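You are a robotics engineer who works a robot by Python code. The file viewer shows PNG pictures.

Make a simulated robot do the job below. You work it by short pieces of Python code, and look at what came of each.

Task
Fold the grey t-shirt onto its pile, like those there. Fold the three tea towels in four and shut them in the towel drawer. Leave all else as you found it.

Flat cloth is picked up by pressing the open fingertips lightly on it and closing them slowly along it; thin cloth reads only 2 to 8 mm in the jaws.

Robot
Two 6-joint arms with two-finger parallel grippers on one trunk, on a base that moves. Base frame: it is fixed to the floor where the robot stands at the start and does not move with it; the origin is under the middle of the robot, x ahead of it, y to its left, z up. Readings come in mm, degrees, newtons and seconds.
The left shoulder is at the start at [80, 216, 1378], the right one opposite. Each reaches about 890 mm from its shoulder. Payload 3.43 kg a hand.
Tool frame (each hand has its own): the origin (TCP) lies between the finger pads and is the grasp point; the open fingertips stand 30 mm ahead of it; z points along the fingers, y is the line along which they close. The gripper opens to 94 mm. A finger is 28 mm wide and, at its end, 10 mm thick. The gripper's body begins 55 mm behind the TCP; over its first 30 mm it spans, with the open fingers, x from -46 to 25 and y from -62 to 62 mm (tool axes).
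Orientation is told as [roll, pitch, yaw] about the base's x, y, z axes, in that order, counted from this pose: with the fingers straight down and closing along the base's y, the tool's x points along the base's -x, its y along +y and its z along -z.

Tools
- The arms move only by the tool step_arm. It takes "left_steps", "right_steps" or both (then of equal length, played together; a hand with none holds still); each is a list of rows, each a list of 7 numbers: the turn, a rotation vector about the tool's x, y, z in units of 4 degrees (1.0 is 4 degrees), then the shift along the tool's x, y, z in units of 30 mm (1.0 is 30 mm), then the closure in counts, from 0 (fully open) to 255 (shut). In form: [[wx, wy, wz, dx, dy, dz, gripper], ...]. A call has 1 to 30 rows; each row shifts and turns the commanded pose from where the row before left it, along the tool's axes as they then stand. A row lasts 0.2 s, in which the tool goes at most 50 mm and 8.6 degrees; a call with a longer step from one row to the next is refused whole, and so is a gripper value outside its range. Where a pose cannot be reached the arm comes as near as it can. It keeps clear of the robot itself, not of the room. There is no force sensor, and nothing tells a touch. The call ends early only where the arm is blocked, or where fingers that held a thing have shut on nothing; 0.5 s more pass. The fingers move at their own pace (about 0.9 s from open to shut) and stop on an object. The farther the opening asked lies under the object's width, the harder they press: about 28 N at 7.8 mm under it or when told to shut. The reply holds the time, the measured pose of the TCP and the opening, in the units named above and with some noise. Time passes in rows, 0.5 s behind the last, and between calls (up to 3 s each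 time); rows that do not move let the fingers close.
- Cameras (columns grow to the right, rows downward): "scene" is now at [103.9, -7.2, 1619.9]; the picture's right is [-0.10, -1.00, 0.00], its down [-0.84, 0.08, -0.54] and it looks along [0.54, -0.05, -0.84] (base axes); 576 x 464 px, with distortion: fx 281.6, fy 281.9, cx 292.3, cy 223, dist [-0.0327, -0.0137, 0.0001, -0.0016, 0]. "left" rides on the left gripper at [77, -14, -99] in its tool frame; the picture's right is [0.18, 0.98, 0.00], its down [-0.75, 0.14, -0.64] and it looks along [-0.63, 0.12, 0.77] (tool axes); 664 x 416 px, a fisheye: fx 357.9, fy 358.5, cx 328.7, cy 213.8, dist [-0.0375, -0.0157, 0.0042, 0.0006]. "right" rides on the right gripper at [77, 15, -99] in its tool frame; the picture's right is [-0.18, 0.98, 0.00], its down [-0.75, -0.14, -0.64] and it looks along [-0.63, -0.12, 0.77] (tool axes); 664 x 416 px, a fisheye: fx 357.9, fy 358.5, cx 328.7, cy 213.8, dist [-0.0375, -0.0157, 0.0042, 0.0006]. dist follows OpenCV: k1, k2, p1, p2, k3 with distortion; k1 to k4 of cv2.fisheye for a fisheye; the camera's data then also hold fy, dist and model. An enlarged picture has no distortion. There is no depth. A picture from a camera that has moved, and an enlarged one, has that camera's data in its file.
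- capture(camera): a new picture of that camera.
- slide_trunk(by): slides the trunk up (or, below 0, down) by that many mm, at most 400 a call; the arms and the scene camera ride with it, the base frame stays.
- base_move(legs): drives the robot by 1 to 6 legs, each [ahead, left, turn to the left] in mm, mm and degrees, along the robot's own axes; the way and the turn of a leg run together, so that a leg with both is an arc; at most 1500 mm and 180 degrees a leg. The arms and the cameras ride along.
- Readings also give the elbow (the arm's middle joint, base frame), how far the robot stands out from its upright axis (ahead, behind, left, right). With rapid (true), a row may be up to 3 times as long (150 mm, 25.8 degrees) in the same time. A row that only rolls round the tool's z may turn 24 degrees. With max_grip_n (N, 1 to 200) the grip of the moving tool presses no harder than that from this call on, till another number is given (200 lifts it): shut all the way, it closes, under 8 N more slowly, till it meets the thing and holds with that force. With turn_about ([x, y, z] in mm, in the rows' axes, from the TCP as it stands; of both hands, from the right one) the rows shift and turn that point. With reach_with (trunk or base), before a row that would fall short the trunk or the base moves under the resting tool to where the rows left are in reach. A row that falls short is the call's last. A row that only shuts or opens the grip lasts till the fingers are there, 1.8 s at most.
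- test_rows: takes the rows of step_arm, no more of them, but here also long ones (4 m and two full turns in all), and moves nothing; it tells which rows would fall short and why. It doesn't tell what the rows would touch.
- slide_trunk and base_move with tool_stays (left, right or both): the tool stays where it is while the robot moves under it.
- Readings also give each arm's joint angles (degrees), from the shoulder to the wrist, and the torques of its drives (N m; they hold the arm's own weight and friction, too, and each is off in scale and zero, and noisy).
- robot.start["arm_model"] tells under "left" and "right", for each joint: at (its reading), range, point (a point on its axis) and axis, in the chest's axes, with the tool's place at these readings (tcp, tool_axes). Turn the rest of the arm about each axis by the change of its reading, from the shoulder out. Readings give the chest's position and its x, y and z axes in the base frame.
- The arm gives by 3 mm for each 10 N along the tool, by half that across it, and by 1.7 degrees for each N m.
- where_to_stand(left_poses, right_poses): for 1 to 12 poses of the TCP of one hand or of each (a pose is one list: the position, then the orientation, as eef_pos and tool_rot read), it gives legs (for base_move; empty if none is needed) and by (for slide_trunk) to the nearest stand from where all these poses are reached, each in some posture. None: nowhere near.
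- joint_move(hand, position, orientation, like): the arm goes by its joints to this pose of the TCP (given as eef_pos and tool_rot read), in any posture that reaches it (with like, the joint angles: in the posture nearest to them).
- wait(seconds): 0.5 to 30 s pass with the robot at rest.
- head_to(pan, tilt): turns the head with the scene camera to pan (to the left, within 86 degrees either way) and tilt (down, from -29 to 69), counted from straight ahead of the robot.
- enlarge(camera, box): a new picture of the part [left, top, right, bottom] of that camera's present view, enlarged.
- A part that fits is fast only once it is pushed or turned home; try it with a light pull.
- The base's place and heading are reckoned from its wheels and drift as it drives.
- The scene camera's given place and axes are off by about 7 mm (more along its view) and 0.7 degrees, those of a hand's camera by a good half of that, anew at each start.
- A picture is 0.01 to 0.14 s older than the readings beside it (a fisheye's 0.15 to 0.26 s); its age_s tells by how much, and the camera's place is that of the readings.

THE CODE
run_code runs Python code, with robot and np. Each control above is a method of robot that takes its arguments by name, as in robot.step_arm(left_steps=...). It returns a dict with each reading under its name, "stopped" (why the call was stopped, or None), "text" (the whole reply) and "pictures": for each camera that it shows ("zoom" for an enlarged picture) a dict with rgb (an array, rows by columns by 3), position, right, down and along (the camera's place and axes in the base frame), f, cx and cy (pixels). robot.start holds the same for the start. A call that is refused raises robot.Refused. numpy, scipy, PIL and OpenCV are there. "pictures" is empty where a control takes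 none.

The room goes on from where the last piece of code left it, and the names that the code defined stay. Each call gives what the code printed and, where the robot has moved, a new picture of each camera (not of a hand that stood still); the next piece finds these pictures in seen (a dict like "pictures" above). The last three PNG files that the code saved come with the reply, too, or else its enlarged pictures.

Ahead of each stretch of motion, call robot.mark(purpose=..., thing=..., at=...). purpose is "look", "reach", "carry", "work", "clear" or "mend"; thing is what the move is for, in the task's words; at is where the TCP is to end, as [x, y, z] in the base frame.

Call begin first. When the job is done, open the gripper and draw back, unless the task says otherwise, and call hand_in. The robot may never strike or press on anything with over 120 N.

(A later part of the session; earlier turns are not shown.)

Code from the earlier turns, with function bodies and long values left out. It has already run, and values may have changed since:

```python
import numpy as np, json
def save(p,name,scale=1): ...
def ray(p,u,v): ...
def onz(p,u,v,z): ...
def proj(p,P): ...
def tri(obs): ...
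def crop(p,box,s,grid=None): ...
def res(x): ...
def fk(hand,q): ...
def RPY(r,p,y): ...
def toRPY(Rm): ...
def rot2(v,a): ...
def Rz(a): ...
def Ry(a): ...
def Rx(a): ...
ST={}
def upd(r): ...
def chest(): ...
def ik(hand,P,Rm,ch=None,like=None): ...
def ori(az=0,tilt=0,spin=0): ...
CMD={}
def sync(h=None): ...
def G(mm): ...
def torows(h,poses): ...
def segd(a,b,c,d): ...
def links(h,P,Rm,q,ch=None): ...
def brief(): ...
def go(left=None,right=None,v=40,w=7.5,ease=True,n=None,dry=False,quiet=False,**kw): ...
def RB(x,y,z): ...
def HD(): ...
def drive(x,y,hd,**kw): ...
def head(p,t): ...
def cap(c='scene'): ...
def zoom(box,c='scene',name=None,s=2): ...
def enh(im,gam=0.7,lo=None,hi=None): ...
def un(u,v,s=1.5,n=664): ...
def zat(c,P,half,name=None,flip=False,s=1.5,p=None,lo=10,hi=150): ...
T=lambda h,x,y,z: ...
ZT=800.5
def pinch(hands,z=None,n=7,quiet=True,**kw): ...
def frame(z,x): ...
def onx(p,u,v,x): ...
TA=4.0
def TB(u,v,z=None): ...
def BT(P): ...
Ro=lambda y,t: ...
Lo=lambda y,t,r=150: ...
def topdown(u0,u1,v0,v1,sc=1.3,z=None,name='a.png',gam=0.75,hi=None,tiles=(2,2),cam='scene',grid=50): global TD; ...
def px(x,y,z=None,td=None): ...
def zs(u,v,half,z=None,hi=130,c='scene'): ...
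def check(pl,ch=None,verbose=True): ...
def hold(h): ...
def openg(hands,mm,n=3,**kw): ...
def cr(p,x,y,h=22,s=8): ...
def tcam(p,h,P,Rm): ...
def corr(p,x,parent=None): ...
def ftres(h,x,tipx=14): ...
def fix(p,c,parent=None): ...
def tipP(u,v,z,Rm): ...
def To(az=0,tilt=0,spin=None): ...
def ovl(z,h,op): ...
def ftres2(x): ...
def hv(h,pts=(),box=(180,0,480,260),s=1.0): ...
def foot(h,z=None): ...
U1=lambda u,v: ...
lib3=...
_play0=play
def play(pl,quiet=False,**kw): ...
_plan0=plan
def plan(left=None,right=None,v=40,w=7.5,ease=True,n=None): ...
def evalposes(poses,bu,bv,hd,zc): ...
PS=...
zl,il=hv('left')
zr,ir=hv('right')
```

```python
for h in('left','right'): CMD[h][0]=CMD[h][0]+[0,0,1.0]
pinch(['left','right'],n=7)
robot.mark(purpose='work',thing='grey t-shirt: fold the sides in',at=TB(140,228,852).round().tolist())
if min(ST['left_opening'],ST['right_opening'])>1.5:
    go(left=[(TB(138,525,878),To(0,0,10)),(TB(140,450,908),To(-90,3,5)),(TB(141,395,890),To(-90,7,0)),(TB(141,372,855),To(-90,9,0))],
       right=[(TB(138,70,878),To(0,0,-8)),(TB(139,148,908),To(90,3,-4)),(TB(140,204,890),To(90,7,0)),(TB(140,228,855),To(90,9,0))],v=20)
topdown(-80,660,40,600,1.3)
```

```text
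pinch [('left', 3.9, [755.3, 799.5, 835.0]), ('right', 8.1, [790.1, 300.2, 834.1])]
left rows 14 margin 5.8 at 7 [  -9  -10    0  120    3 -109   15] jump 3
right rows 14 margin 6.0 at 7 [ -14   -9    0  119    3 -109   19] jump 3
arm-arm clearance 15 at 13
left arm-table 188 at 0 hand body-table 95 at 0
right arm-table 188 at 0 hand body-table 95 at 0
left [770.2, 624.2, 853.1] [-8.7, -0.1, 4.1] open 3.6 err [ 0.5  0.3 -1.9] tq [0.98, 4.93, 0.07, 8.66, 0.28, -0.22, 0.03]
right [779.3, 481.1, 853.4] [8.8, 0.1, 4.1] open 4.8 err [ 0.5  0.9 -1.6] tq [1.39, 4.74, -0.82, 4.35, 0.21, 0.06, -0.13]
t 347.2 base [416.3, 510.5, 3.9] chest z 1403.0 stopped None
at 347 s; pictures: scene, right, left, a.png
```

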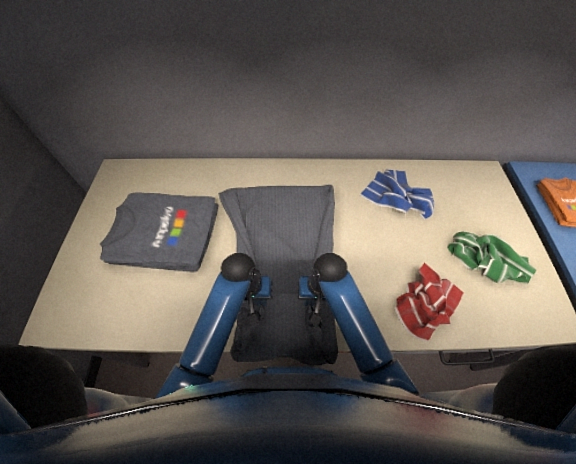

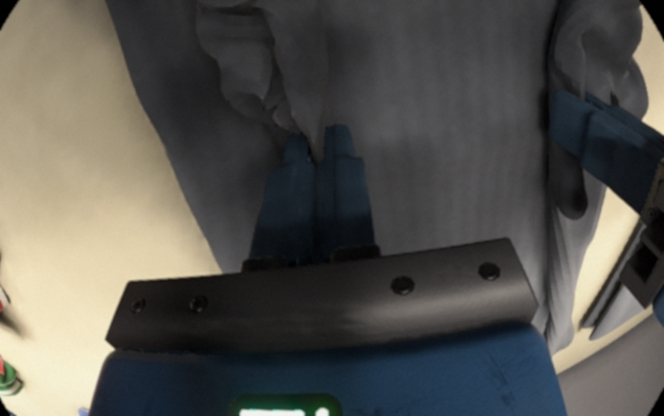

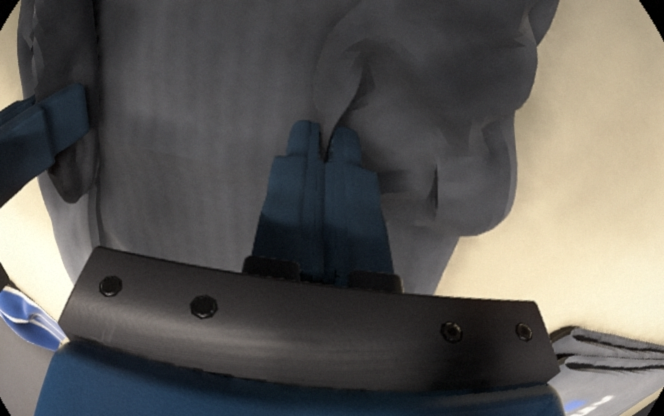

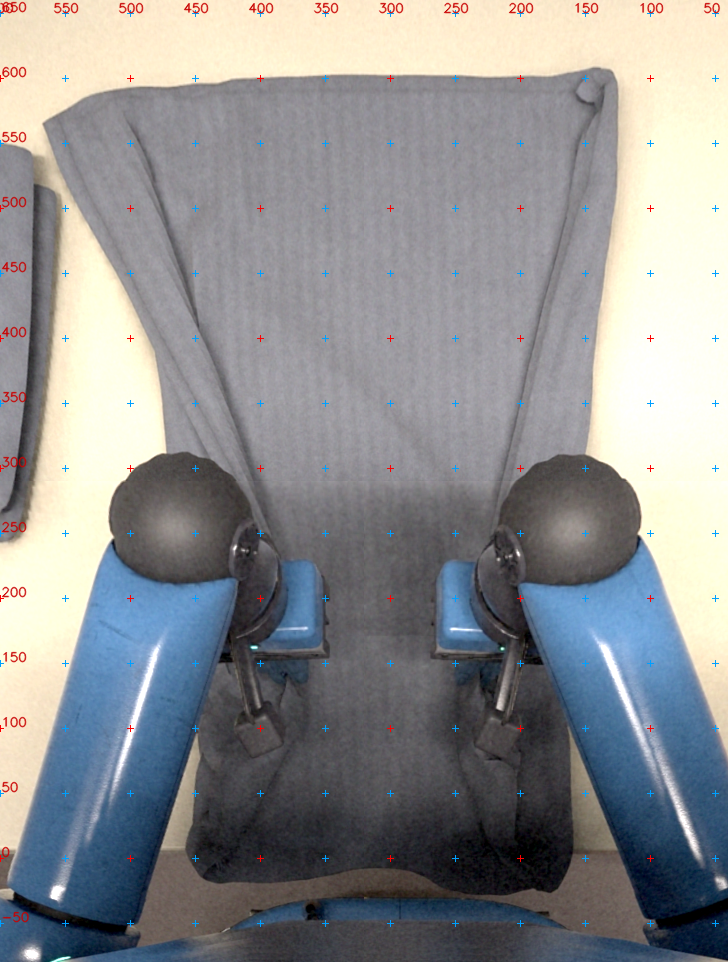

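```python
Lc=fix(seen['left'],'left'); Rc=fix(seen['right'],'right')
for uv in[(555,10),(535,80),(515,150),(505,215),(460,240),(437,288)]: print('L',BT(onz(Lc,*uv,812)).round(),BT(onz(Lc,*uv,828)).round())
for uv in[(108,5),(135,90),(165,155),(200,225),(222,270)]: print('R',BT(onz(Rc,*uv,810)).round())
zl,il=hv('left',box=(250,0,620,300)); zr,ir=hv('right',box=(60,0,430,300)); save(enh(np.hstack([il,ir]),0.9,10,190),'b.png')
```

```text
L [ 55. 442. 812.] [ 57. 434. 828.]
L [ 87. 444. 812.] [ 85. 436. 828.]
L [120. 448. 812.] [114. 440. 828.]
L [154. 460. 812.] [144. 450. 828.]
L [175. 444. 812.] [163. 436. 828.]
L [214. 448. 812.] [196. 439. 828.]
R [ 47. 161. 810.]
R [ 90. 160. 810.]
R [125. 161. 810.]
R [170. 162. 810.]
R [206. 160. 810.]
at 347 s; pictures: b.png
```

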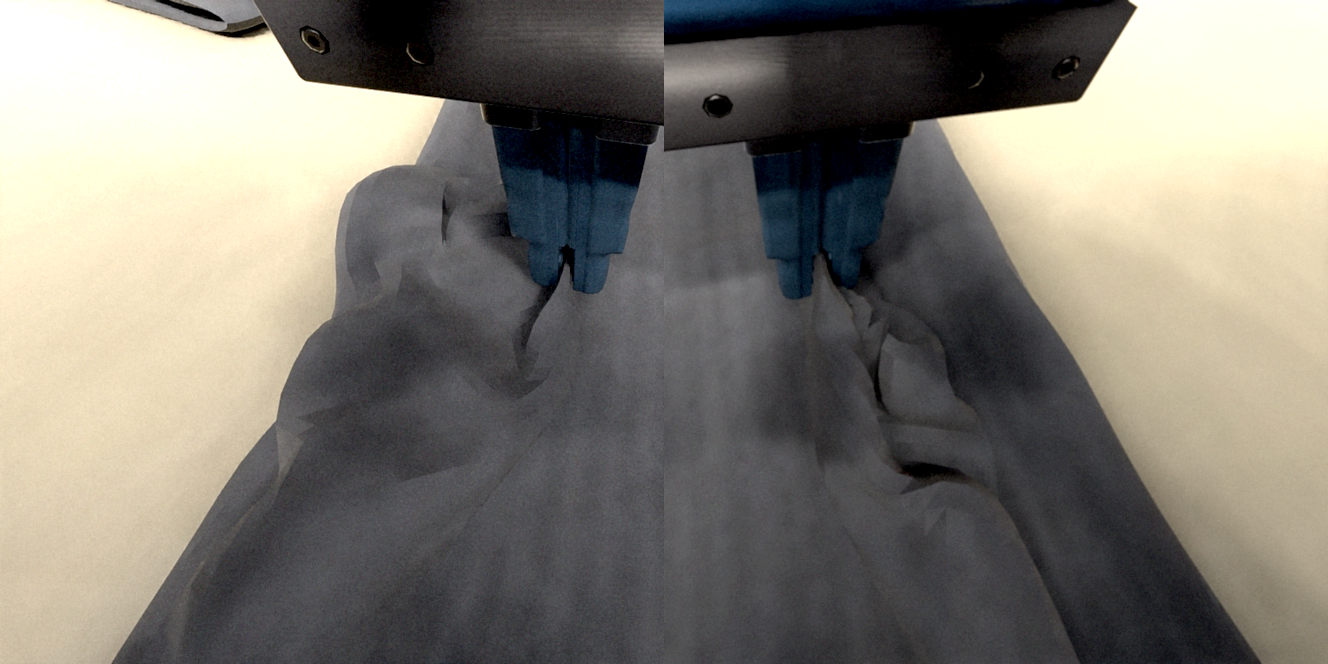

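```python
robot.mark(purpose='work',thing='grey t-shirt: fold the sides in',at=TB(143,342,850).round().tolist())
go(right=[(TB(140,228,848),)],quiet=True)
openg(['right'],30)
go(right=[(TB(140,222,895),To(90,6,0),G(36)),(TB(190,100,945),To(10,12,0),G(45))],left=[(TB(142,368,860),),(TB(143,340,852),To(-90,4,0))],v=28)
openg(['left'],30)
robot.mark(purpose='reach',thing='grey t-shirt hem corners',at=TB(430,60,1000).round().tolist())
go(left=[(TB(143,344,900),To(0,3,0),G(36)),(TB(260,500,975),To(0,22,0),G(50)),(TB(430,580,1075),To(-10,45,-10))],right=[(TB(220,80,960),),(TB(290,40,990),To(8,24,5),G(50)),(TB(430,20,1075),To(10,45,10))],v=36)
topdown(-80,660,40,600,1.3)
```

```text
left rows 9 margin 16.7 at 5 [-25  -7   0 108   5 -98  26] jump 2
right rows 9 margin 8.2 at 4 [ -19   -8    0  123    2 -107   19] jump 5
arm-arm clearance 14 at 0
left arm-table 192 at 8 hand body-table 101 at 0
right arm-table 195 at 0 hand body-table 104 at 0
left [774.3, 592.3, 849.5] [-3.7, 0.0, 4.0] open 3.6 err [ 0.4  0.2 -2.5] tq [0.43, 6.97, 0.03, 8.04, 0.22, -0.09, 0.08]
right [838.4, 356.7, 943.0] [2.1, -11.7, 3.7] open 44.8 err [ 0.8  0.7 -2. ] tq [0.98, 4.65, -0.51, 4.34, -0.1, 0.12, 0.0]
t 351.9 base [416.4, 510.5, 3.9] chest z 1403.0 stopped None
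left rows 15 margin 9.0 at 1 [ -30   -6    0  115   -2 -106   30] jump 6
right rows 15 margin 8.1 at 1 [   0   -2    0  121    2 -107    1] jump 4
arm-arm clearance 124 at 0
left arm-table 198 at 0 hand body-table 119 at 0
right arm-table 200 at 9 hand body-table 196 at 0
left [1044.6, 851.3, 1072.9] [0.5, -44.9, -6.3] open 50.4 err [ 1.1 -0.3 -2.1] tq [0.52, 14.15, -0.1, 8.5, 0.25, 0.74, 0.15]
right [1083.1, 294.4, 1073.0] [-0.3, -45.0, 14.3] open 50.7 err [ 0.5  1.5 -2. ] tq [0.73, 11.49, -0.23, 4.79, 0.1, 0.63, 0.11]
t 356.8 base [416.4, 510.5, 3.9] chest z 1403.0 stopped None
at 357 s; pictures: scene, right, left, a.png
```

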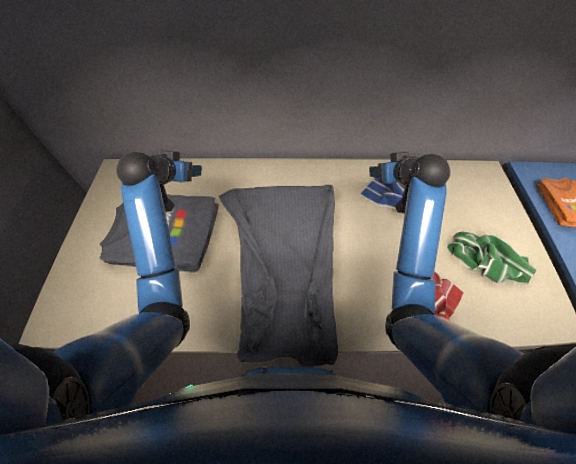

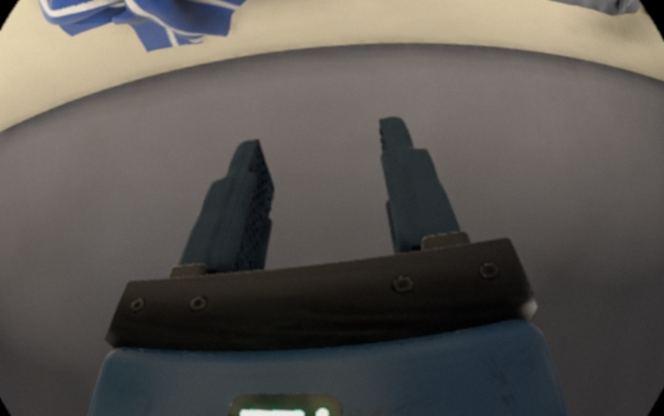

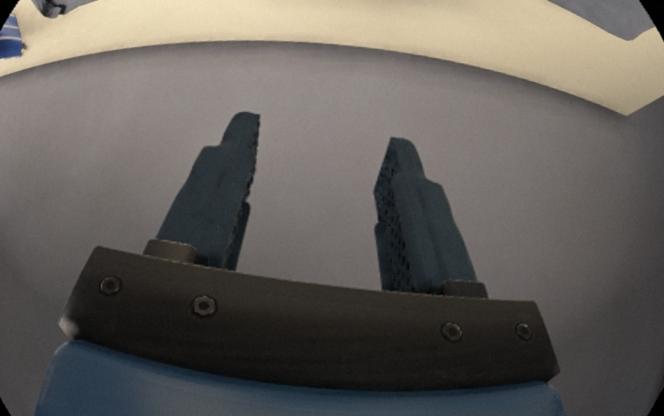

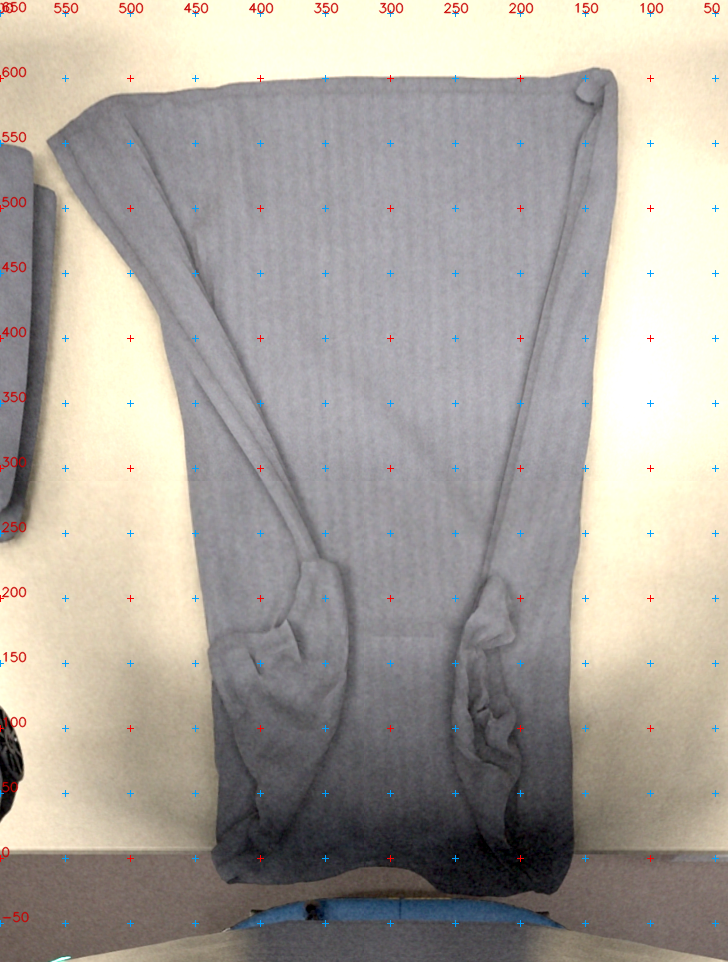

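```python
robot.mark(purpose='reach',thing='grey t-shirt hem corners',at=TB(575,138,870).round().tolist())
upd(robot.slide_trunk(by=-205,tool_stays='both')); sync()
Rl=To(5,24,5); Rr=To(0,29,0)
go(left=[(TB(520,540,930),To(2,30,2),G(46)),(tipP(546,531,842,Rl),Rl)],right=[(TB(540,110,930),To(3,34,3),G(46)),(tipP(578,138,842,Rr),Rr)],v=34)
def footT(h):
    P,Rm,_=CMD[h]; op=ST[h+'_opening']; out=[]
    for sg in(1,-1):
        X=P+Rm@np.array([14,sg*op/2,30]); X[2]=ZT+3; out.append(X)
    return out
zl,il=hv('left',footT('left')); zr,ir=hv('right',footT('right')); save(np.hstack([il,ir]),'a.png')
```

```text
left rows 14 margin 5.3 at 0 [  13   41    0  112   16 -110  -11] jump 6
right rows 14 margin 5.7 at 0 [   9   40    0  113   14 -109   -9] jump 7
arm-arm clearance 240 at 13
left arm-table 92 at 3 hand body-table 110 at 13
right arm-table 90 at 2 hand body-table 100 at 13
left [1163.6, 810.2, 875.0] [-0.1, -23.8, 9.1] open 47.3 err [ 0.4 -0.7 -0.1] tq [0.74, 21.44, -0.04, 8.67, 0.05, 0.21, 0.07]
right [1218.8, 421.5, 875.0] [-0.1, -29.0, 4.0] open 47.9 err [-0.9  0.7 -0. ] tq [0.79, 18.07, -0.44, 4.98, 0.03, 0.41, -0.01]
t 363.7 base [416.3, 510.5, 3.9] chest z 1199.5 stopped None
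at 364 s; pictures: scene, right, left, a.png
```

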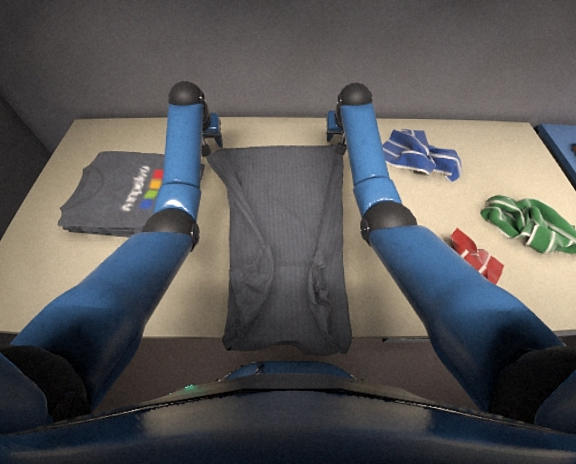

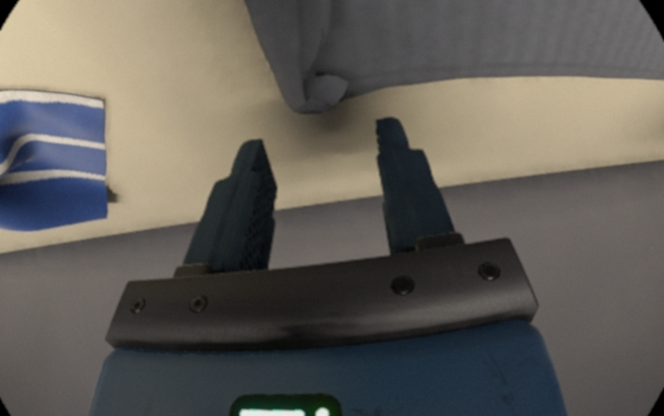

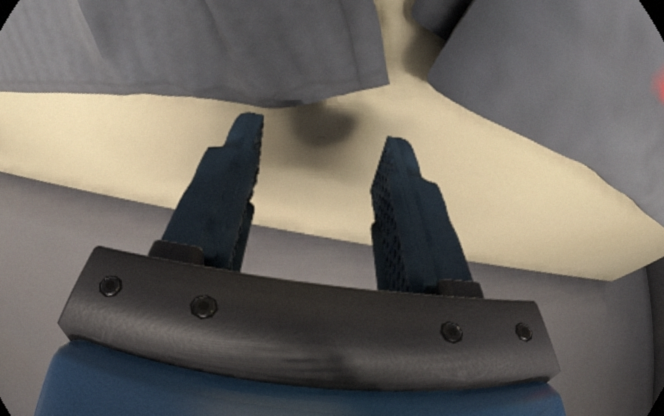

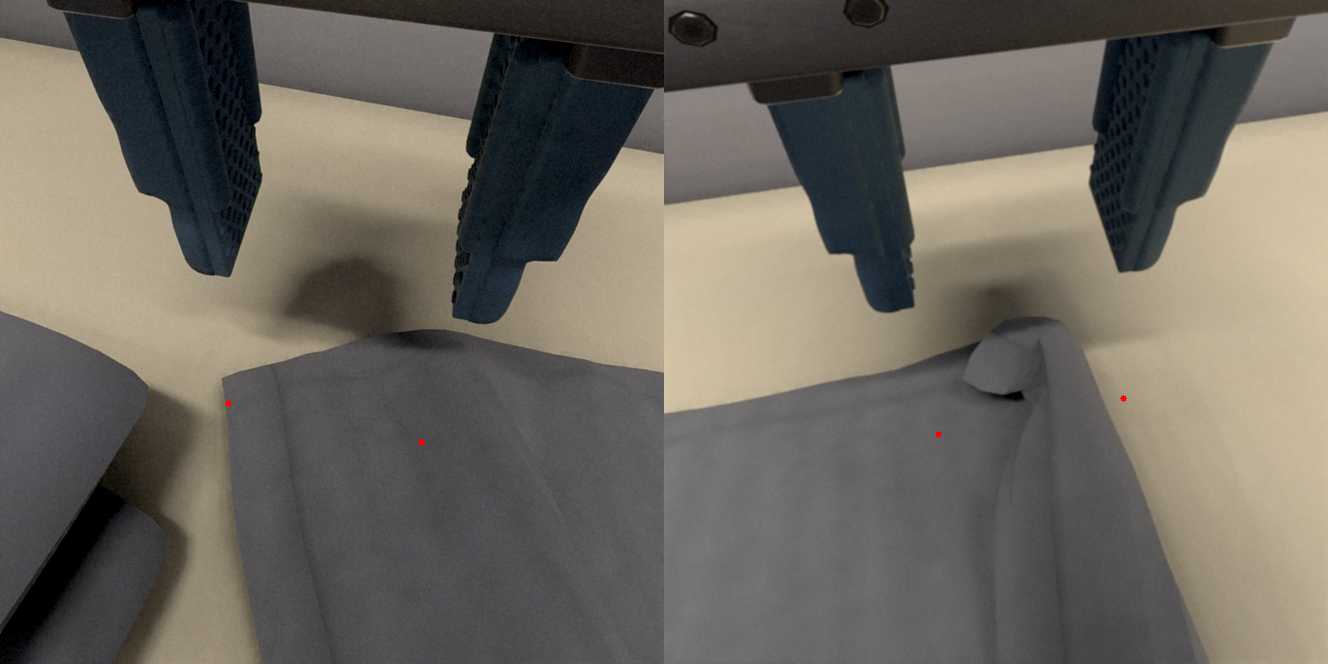

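```python
print(BT(onz(zl,*U1(148,385),835)).round(),BT(onz(zl,*U1(222,378),804)).round())
go(left=[(tipP(545,532,800.5,Rl),Rl)],right=[(tipP(578,137,800.5,Rr),Rr,G(44))],v=18)
pinch(['left','right'],n=7)
zl,il=hv('left'); zr,ir=hv('right'); save(np.hstack([il,ir]),'a.png',0.7)
```

```text
[518. 559. 835.] [550. 559. 804.]
left rows 4 margin 28.3 at 3 [  2  46   0  59  -1 -81   3] jump 2
right rows 4 margin 18.2 at 3 [ -6  50   0  50  -3 -71   6] jump 2
arm-arm clearance 240 at 0
left arm-table 118 at 3 hand body-table 68 at 3
right arm-table 139 at 3 hand body-table 58 at 3
left [1162.1, 811.4, 835.3] [-0.4, -24.1, 9.2] open 46.5 err [-0.  -0.4  1.7] tq [1.1, 19.21, 0.01, 7.72, 0.02, 0.02, 0.04]
right [1219.0, 420.3, 835.1] [0.1, -29.1, 3.9] open 44.8 err [-0.7  0.5  1.6] tq [0.93, 15.84, -0.48, 4.01, -0.1, 0.17, -0.05]
t 365.3 base [416.3, 510.5, 3.9] chest z 1199.5 stopped None
pinch [('left', 3.6, [1161.6, 810.9, 835.4]), ('right', 6.4, [1218.4, 420.9, 835.2])]
at 375 s; pictures: scene, right, left, a.png
```

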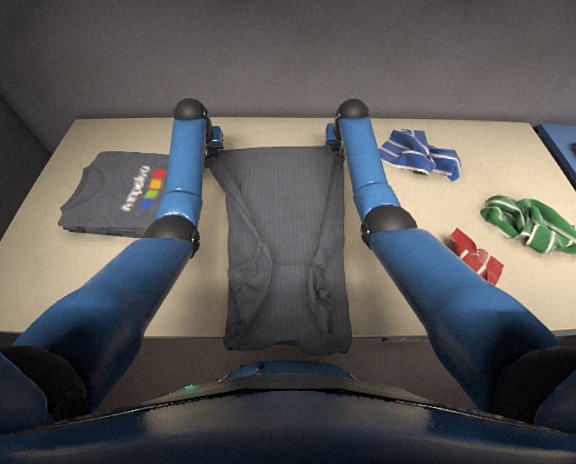

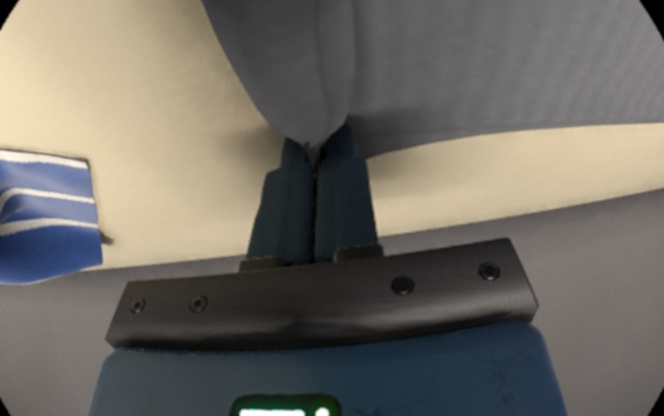

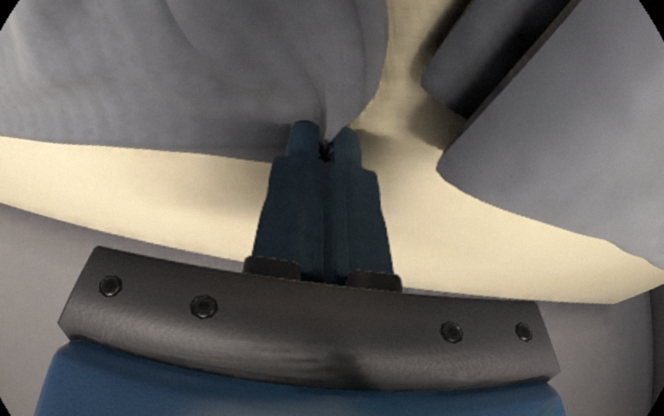

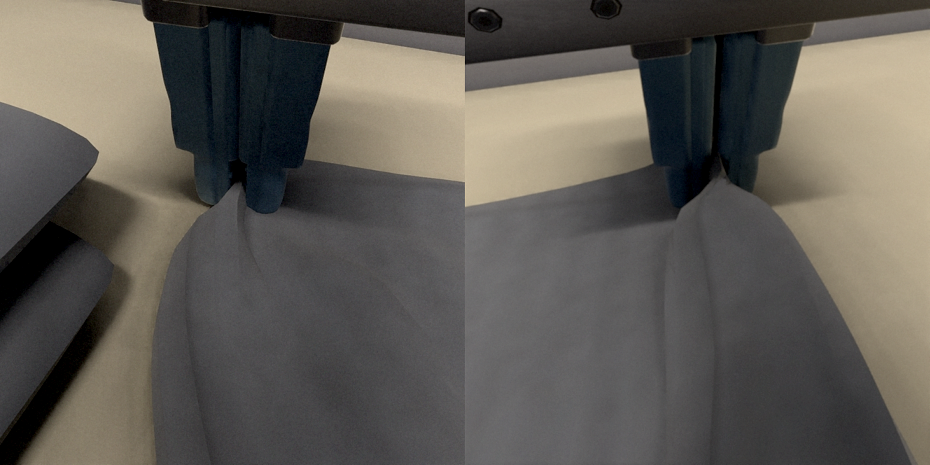

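```python
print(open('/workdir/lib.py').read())
brief()
for c in ['scene','left','right']:
    p=cap(c); save(p['rgb'],c+'.png',1.5)
```

```text
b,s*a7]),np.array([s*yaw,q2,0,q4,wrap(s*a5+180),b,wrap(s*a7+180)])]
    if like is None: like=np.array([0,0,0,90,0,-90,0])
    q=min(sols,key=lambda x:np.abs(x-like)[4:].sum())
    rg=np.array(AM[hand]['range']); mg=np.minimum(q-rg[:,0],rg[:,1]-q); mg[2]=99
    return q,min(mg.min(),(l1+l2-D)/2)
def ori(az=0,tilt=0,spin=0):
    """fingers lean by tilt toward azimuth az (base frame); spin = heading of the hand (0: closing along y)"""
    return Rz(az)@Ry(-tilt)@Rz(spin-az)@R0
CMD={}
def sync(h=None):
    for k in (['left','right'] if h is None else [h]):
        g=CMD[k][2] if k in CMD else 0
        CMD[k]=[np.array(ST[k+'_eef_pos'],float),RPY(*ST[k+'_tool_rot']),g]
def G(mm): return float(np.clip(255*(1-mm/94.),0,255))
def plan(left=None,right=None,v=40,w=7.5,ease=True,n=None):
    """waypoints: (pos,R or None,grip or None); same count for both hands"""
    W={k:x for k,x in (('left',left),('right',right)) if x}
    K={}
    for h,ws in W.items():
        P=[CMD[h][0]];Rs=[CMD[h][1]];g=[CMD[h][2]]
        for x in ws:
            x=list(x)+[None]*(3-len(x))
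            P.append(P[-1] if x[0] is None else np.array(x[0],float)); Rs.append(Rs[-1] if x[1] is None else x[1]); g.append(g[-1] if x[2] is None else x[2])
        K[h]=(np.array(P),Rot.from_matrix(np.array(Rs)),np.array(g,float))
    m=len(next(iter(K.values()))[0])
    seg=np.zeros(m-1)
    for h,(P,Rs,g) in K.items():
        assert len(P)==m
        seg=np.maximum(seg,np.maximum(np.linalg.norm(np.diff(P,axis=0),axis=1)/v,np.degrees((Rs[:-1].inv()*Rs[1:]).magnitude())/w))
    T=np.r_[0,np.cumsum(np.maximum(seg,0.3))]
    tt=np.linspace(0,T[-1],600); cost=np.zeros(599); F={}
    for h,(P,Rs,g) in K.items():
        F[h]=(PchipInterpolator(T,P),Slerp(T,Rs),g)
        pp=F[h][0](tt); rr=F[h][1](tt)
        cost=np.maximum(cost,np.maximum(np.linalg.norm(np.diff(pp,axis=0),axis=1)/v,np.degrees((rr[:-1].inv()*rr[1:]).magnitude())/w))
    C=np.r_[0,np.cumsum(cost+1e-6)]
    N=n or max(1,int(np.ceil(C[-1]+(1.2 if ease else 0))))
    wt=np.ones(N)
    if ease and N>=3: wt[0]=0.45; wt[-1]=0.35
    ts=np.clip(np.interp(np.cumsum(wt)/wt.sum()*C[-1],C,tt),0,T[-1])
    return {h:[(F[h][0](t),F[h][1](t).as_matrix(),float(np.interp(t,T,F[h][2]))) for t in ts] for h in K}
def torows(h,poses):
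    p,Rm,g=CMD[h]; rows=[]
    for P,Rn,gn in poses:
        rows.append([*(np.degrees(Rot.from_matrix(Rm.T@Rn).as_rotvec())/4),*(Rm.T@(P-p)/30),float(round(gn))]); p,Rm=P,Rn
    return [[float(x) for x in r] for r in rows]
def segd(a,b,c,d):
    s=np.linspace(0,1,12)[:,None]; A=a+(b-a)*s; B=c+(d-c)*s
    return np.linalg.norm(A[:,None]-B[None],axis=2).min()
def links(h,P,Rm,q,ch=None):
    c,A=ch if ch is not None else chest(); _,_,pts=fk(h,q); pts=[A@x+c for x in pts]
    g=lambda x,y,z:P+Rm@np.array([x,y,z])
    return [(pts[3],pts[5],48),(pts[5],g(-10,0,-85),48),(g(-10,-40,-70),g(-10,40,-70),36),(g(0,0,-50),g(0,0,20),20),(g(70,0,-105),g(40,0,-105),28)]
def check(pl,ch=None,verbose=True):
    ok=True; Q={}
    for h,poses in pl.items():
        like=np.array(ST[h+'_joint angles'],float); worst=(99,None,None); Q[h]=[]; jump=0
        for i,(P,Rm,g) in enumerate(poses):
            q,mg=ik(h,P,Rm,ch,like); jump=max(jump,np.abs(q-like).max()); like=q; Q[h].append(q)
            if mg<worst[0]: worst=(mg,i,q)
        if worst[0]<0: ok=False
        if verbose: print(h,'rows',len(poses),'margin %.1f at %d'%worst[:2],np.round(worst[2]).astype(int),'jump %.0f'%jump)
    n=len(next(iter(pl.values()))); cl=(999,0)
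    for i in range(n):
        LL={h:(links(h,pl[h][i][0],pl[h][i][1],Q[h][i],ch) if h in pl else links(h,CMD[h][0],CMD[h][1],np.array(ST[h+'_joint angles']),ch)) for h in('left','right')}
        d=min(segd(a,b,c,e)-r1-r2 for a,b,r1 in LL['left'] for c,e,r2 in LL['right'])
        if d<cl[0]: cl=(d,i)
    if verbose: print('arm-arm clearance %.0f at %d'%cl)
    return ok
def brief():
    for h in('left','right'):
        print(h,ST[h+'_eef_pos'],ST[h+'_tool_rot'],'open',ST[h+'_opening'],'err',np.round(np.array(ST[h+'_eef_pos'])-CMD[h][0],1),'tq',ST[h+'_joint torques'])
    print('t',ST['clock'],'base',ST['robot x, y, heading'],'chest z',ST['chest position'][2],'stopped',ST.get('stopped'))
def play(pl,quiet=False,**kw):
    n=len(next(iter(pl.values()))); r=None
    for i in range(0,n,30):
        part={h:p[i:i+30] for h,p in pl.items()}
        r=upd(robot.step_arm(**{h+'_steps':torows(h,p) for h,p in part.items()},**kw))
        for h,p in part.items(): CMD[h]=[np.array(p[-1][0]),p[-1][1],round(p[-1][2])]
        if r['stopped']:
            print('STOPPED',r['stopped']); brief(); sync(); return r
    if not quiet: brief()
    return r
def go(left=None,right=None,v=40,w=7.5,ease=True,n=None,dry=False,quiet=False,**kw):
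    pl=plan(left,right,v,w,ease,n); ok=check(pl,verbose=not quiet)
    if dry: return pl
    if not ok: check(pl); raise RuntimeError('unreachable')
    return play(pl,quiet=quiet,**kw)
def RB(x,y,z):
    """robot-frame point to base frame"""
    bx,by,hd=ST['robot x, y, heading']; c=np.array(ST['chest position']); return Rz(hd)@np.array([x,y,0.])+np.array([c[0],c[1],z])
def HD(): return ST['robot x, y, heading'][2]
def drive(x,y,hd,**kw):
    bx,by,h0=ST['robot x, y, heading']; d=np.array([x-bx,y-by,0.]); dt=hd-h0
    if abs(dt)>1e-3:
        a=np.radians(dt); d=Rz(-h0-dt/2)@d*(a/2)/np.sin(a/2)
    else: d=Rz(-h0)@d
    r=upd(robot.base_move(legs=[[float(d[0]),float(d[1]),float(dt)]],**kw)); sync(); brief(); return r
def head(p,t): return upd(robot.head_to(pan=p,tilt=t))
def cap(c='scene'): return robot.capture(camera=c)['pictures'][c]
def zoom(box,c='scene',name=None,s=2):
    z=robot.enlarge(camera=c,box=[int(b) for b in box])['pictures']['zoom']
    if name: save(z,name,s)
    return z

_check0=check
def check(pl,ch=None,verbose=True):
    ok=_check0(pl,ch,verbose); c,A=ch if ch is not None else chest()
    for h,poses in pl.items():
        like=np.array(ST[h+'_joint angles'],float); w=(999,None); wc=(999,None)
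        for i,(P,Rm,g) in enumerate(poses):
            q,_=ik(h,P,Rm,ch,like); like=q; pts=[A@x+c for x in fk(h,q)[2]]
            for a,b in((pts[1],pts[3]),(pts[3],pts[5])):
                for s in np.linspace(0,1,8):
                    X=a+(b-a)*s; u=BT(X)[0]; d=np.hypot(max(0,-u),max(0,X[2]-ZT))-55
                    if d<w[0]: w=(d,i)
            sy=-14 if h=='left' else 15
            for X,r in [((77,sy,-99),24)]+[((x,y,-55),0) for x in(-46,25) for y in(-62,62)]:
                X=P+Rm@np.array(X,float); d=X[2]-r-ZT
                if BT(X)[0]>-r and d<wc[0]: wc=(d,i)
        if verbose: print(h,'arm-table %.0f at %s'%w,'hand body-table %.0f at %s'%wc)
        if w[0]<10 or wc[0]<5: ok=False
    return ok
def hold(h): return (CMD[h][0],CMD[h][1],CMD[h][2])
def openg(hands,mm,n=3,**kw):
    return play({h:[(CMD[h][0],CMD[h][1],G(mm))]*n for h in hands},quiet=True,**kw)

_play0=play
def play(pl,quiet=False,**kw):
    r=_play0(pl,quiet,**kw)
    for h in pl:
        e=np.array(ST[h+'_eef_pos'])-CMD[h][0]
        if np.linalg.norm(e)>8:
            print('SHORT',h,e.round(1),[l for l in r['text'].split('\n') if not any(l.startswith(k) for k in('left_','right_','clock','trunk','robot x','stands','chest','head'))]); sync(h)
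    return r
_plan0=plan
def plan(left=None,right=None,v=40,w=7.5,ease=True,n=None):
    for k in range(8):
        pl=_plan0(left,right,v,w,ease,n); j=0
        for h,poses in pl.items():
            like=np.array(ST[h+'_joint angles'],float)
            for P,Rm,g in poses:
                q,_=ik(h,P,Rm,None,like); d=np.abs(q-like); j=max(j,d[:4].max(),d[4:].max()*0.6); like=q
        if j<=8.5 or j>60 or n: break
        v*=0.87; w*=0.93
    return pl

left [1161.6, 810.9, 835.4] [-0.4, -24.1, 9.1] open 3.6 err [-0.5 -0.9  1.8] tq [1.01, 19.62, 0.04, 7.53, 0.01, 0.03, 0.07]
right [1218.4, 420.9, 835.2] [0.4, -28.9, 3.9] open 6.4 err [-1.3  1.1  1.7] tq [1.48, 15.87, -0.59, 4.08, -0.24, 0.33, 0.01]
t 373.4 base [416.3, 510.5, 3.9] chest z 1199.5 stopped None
at 380 s; pictures: scene.png, left.png, right.png
```

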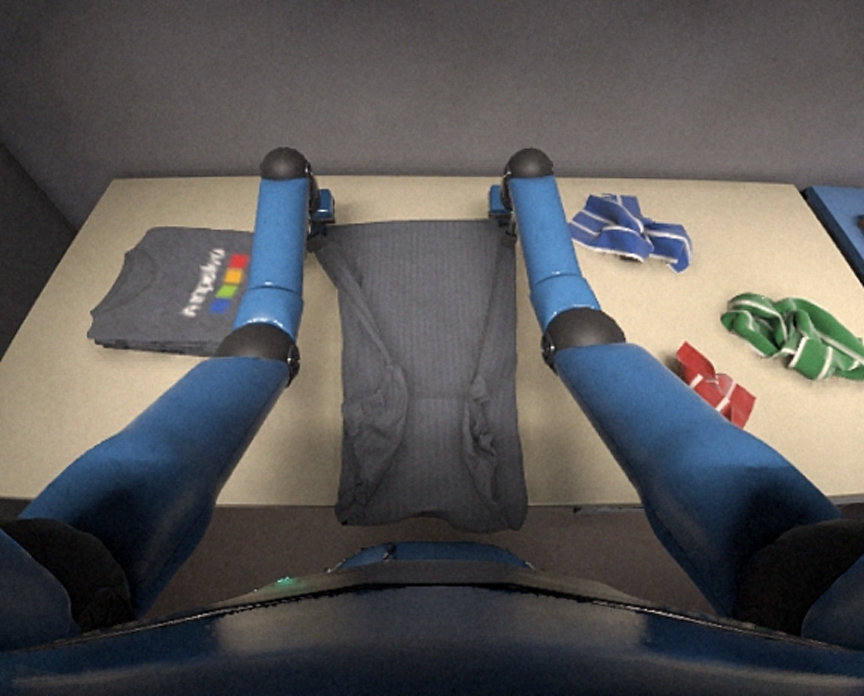

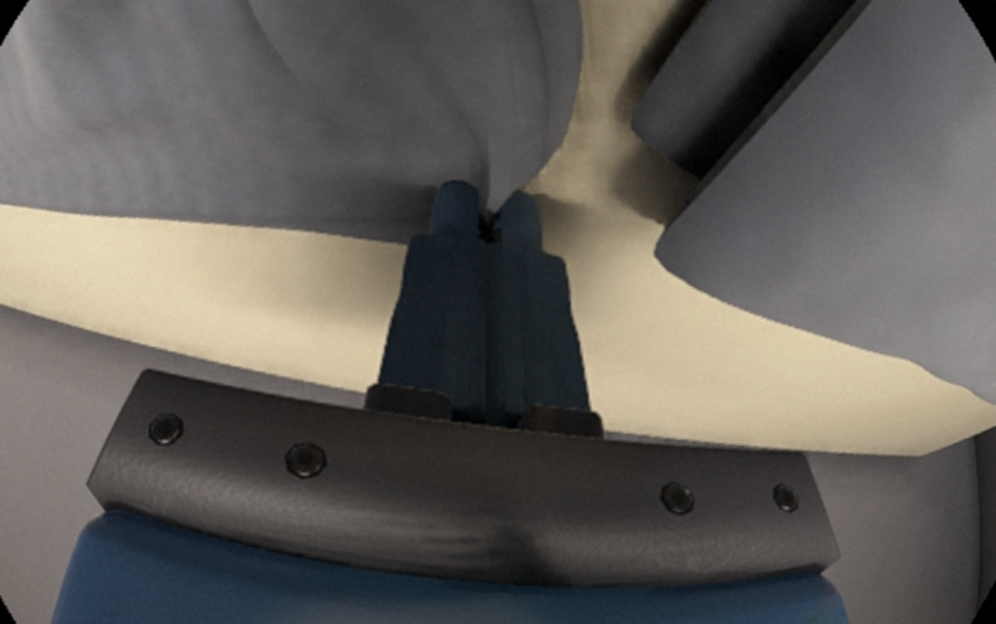

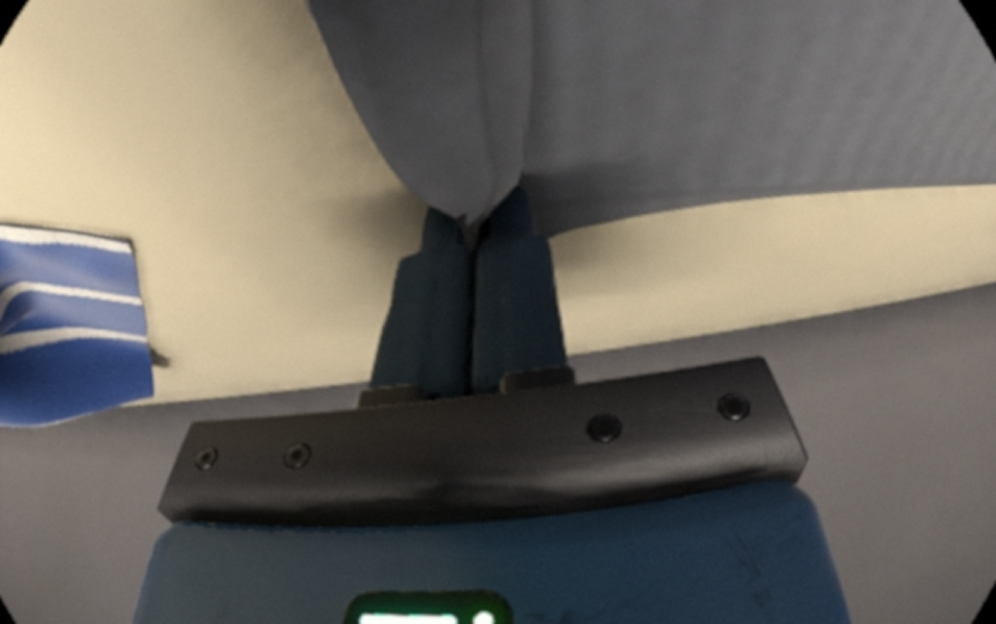

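```python
import inspect
topdown(-120,760,0,700,1.2)
print(BT(ST['left_eef_pos']),BT(ST['right_eef_pos']))
```

```text
[544.9806493  531.17799454 835.4       ] [574.4372626  138.16584723 835.2       ]
at 386 s; pictures: a.png
```

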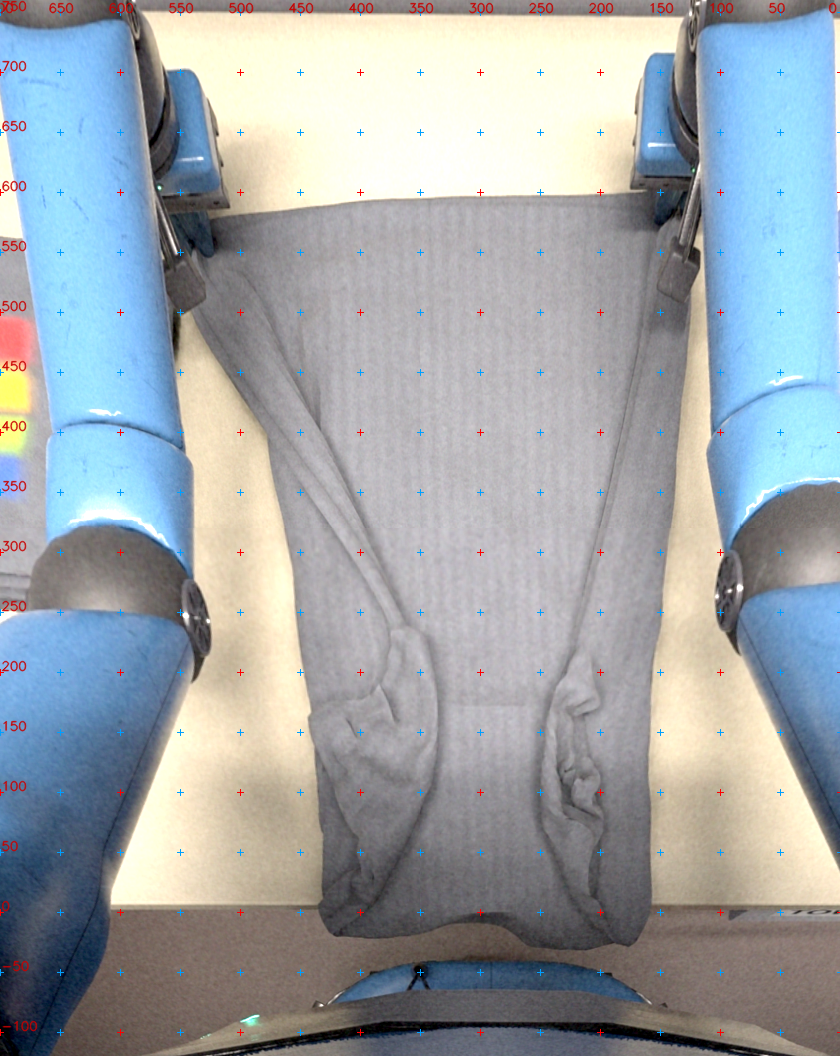

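```python
def mk(lst): return [(tipP(u,v,ZT+z,To(a,t,s)),To(a,t,s),255) for u,v,z,a,t,s in lst]
WL=mk([(598,530,20,2,34,3),(640,515,42,-3,43,0),(650,448,76,-8,46,-4),(650,388,28,-12,47,-6)])
WR=mk([(615,130,20,0,36,0),(648,128,42,3,43,0),(652,178,72,8,46,4),(652,232,28,12,47,6)])
pl=go(left=WL,right=WR,v=22,dry=True)
```

```text
left rows 13 margin 8.6 at 12 [ -7  55   0  38   5 -46  -1] jump 6
right rows 13 margin 3.3 at 12 [-11  59   0  28   1 -41   5] jump 5
arm-arm clearance 34 at 12
left arm-table 122 at 0 hand body-table 47 at 12
right arm-table 143 at 0 hand body-table 47 at 12
at 386 s; pictures: none, as the robot has not moved
```

```python
robot.mark(purpose='work',thing='grey t-shirt: fold the sides in at the hem',at=[float(x) for x in WL[-1][0]])
play(pl)
topdown(-60,760,50,600,1.3)
zl,il=hv('left',box=(60,0,600,300)); zr,ir=hv('right',box=(60,0,600,300))
save(np.hstack([il,ir]),'b.png',1)
```

```text
left [1263.9, 677.3, 859.5] [-6.8, -46.5, 1.2] open 3.6 err [-0.3 -1.3  0.4] tq [0.87, 23.59, -0.08, 9.17, 0.14, 0.67, 0.04]
right [1277.2, 515.8, 859.2] [6.4, -46.4, 7.3] open 6.4 err [-0.5  0.7  0.1] tq [1.49, 18.87, -0.56, 5.26, 0.01, 0.58, -0.01]
t 389.3 base [416.3, 510.5, 3.9] chest z 1199.5 stopped None
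at 390 s; pictures: scene, right, left, a.png, b.png
```

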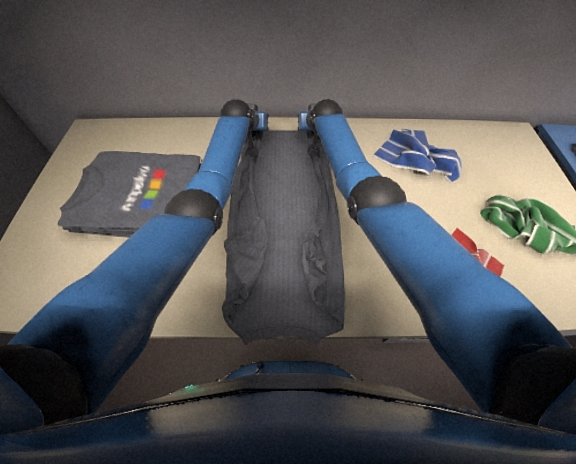

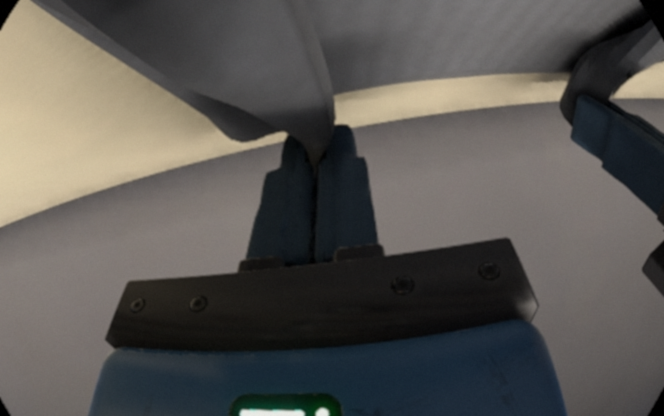

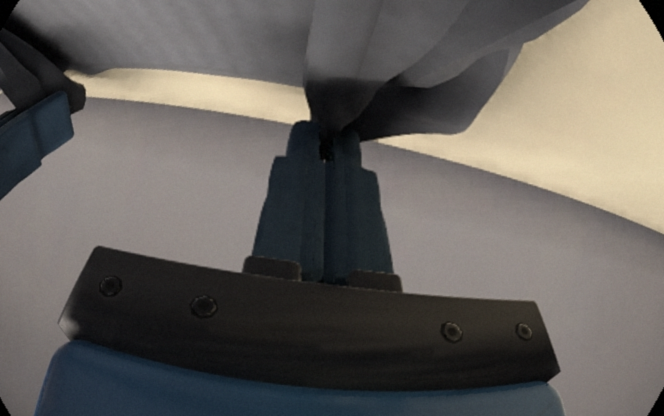

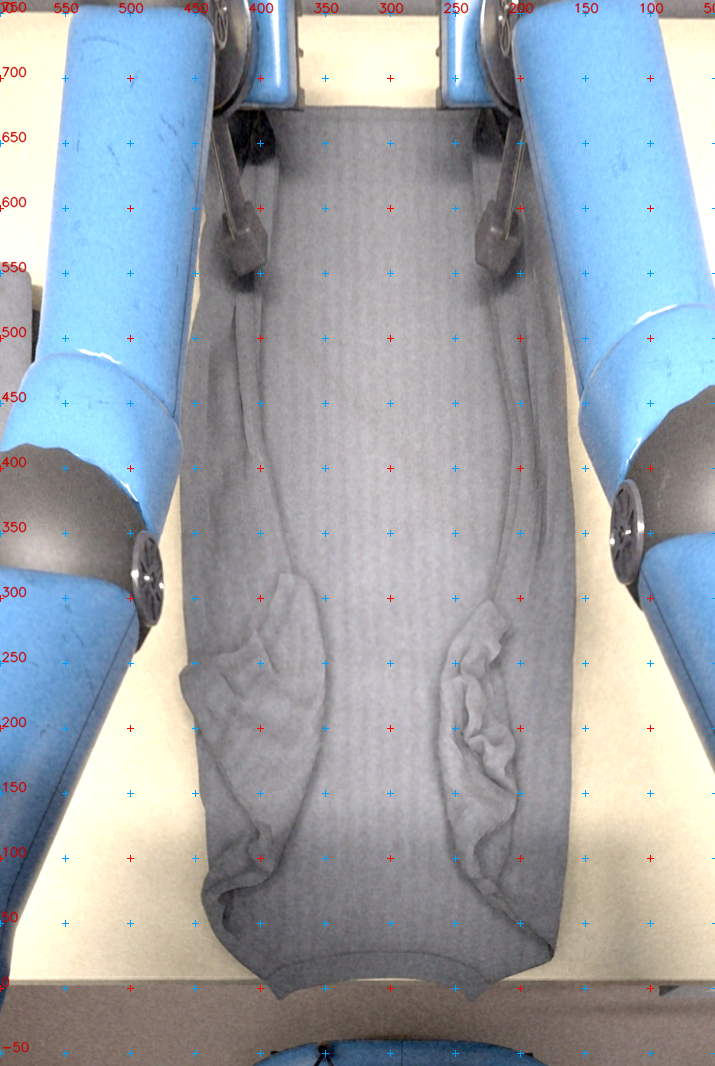

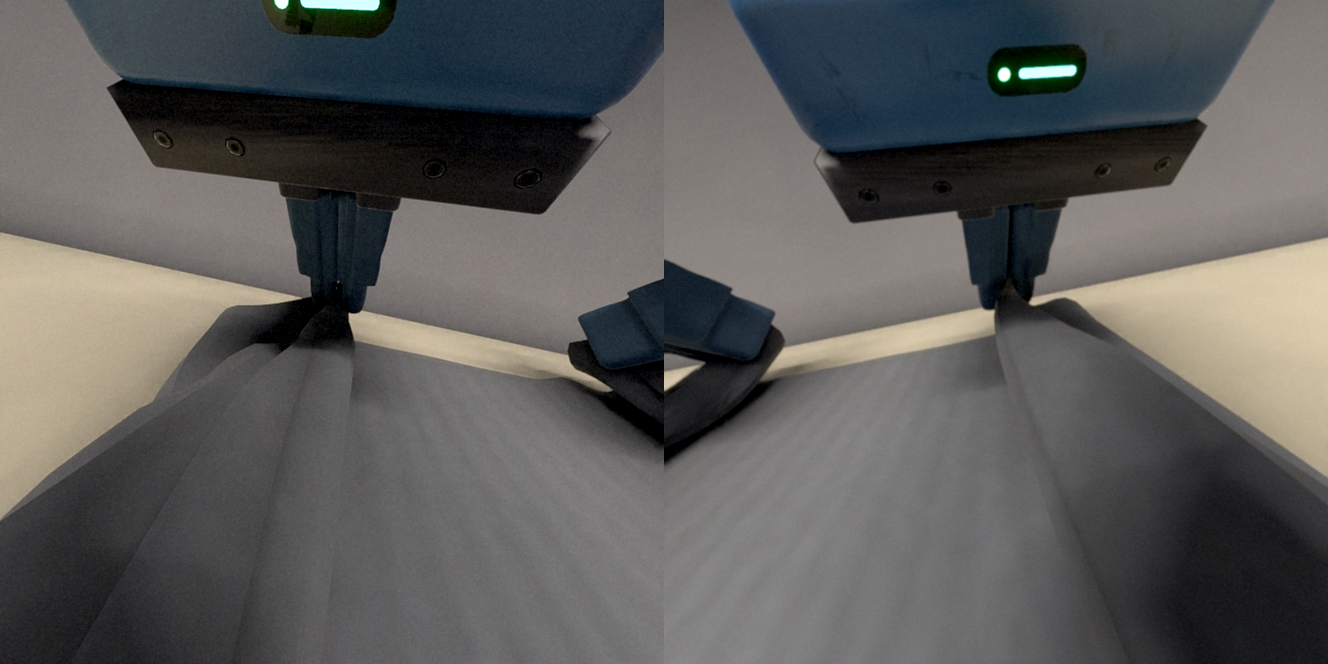

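```python
print(zl['rgb'].shape)
def UF(z,x,y): 
    H,W=z['rgb'].shape[:2]; return (W-1-x,H-1-y)
for (x,y) in [(228,308),(155,402),(5,515),(520,378),(380,348)]:
    print('L',[BT(onz(zl,*UF(zl,x,y),zz)).round() for zz in (ZT+3,ZT+15)])
for (x,y) in [(398,300),(430,340),(660,480),(130,380),(320,337)]:
    print('R',[BT(onz(zr,*UF(zr,x,y),zz)).round() for zz in (ZT+3,ZT+15)])
```

```text
(664, 664, 3)
(p, u, v, z)
L [array([684., 451., 804.]), array([655., 442., 816.])]
L [array([600., 440., 804.]), array([586., 433., 816.])]
L [array([567., 447., 804.]), array([558., 438., 816.])]
L [array([672., 268., 804.]), array([645., 290., 816.])]
L [array([673., 354., 804.]), array([646., 362., 816.])]
R [array([716., 192., 804.]), array([682., 198., 816.])]
R [array([646., 191., 804.]), array([623., 197., 816.])]
R [array([567., 168., 804.]), array([557., 177., 816.])]
R [array([669., 374., 804.]), array([642., 349., 816.])]
R [array([676., 252., 804.]), array([649., 248., 816.])]
at 390 s; pictures: none, as the robot has not moved
```

```python
WL2=mk([(652,385,9,-10,47,-5)]); WR2=mk([(652,222,9,8,47,4)])
robot.mark(purpose='work',thing='grey t-shirt: lay the hem corners down',at=[float(x) for x in WL2[-1][0]])
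go(left=WL2,right=WR2,v=14,quiet=True)
Rl=WL2[0][1]; Rr=WR2[0][1]
robot.mark(purpose='clear',thing='grey t-shirt',at=[float(x) for x in TB(610,400,960)])
openg(['left','right'],32,n=3)
go(left=[(WL2[0][0]+Rz(TA)@np.array([0,3,30]),Rl,G(34)),(TB(600,405,960),To(-5,42,0),G(45))],right=[(WR2[0][0]+Rz(TA)@np.array([0,-3,30]),Rr,G(34)),(TB(600,200,960),To(5,42,0),G(45))],v=30)
topdown(-60,760,50,600,1.3)
```

```text
left rows 6 margin 7.2 at 0 [ -8  55   0  36   2 -44   2] jump 7
right rows 6 margin 3.7 at 0 [-12  58   0  29  -4 -41   9] jump 8
arm-arm clearance 35 at 0
left arm-table 137 at 0 hand body-table 40 at 0
right arm-table 137 at 0 hand body-table 40 at 0
left [1225.5, 688.9, 959.6] [-4.7, -41.6, 5.9] open 44.8 err [ 0.2  0.  -0.4] tq [0.61, 23.41, -0.06, 8.54, -0.02, 0.67, 0.11]
right [1239.0, 484.4, 959.3] [4.6, -41.7, 2.3] open 45.4 err [-0.6  0.  -0.7] tq [0.61, 18.62, -0.65, 4.97, -0.17, 0.68, 0.1]
t 393.4 base [416.3, 510.5, 3.9] chest z 1199.5 stopped None
at 393 s; pictures: scene, right, left, a.png
```

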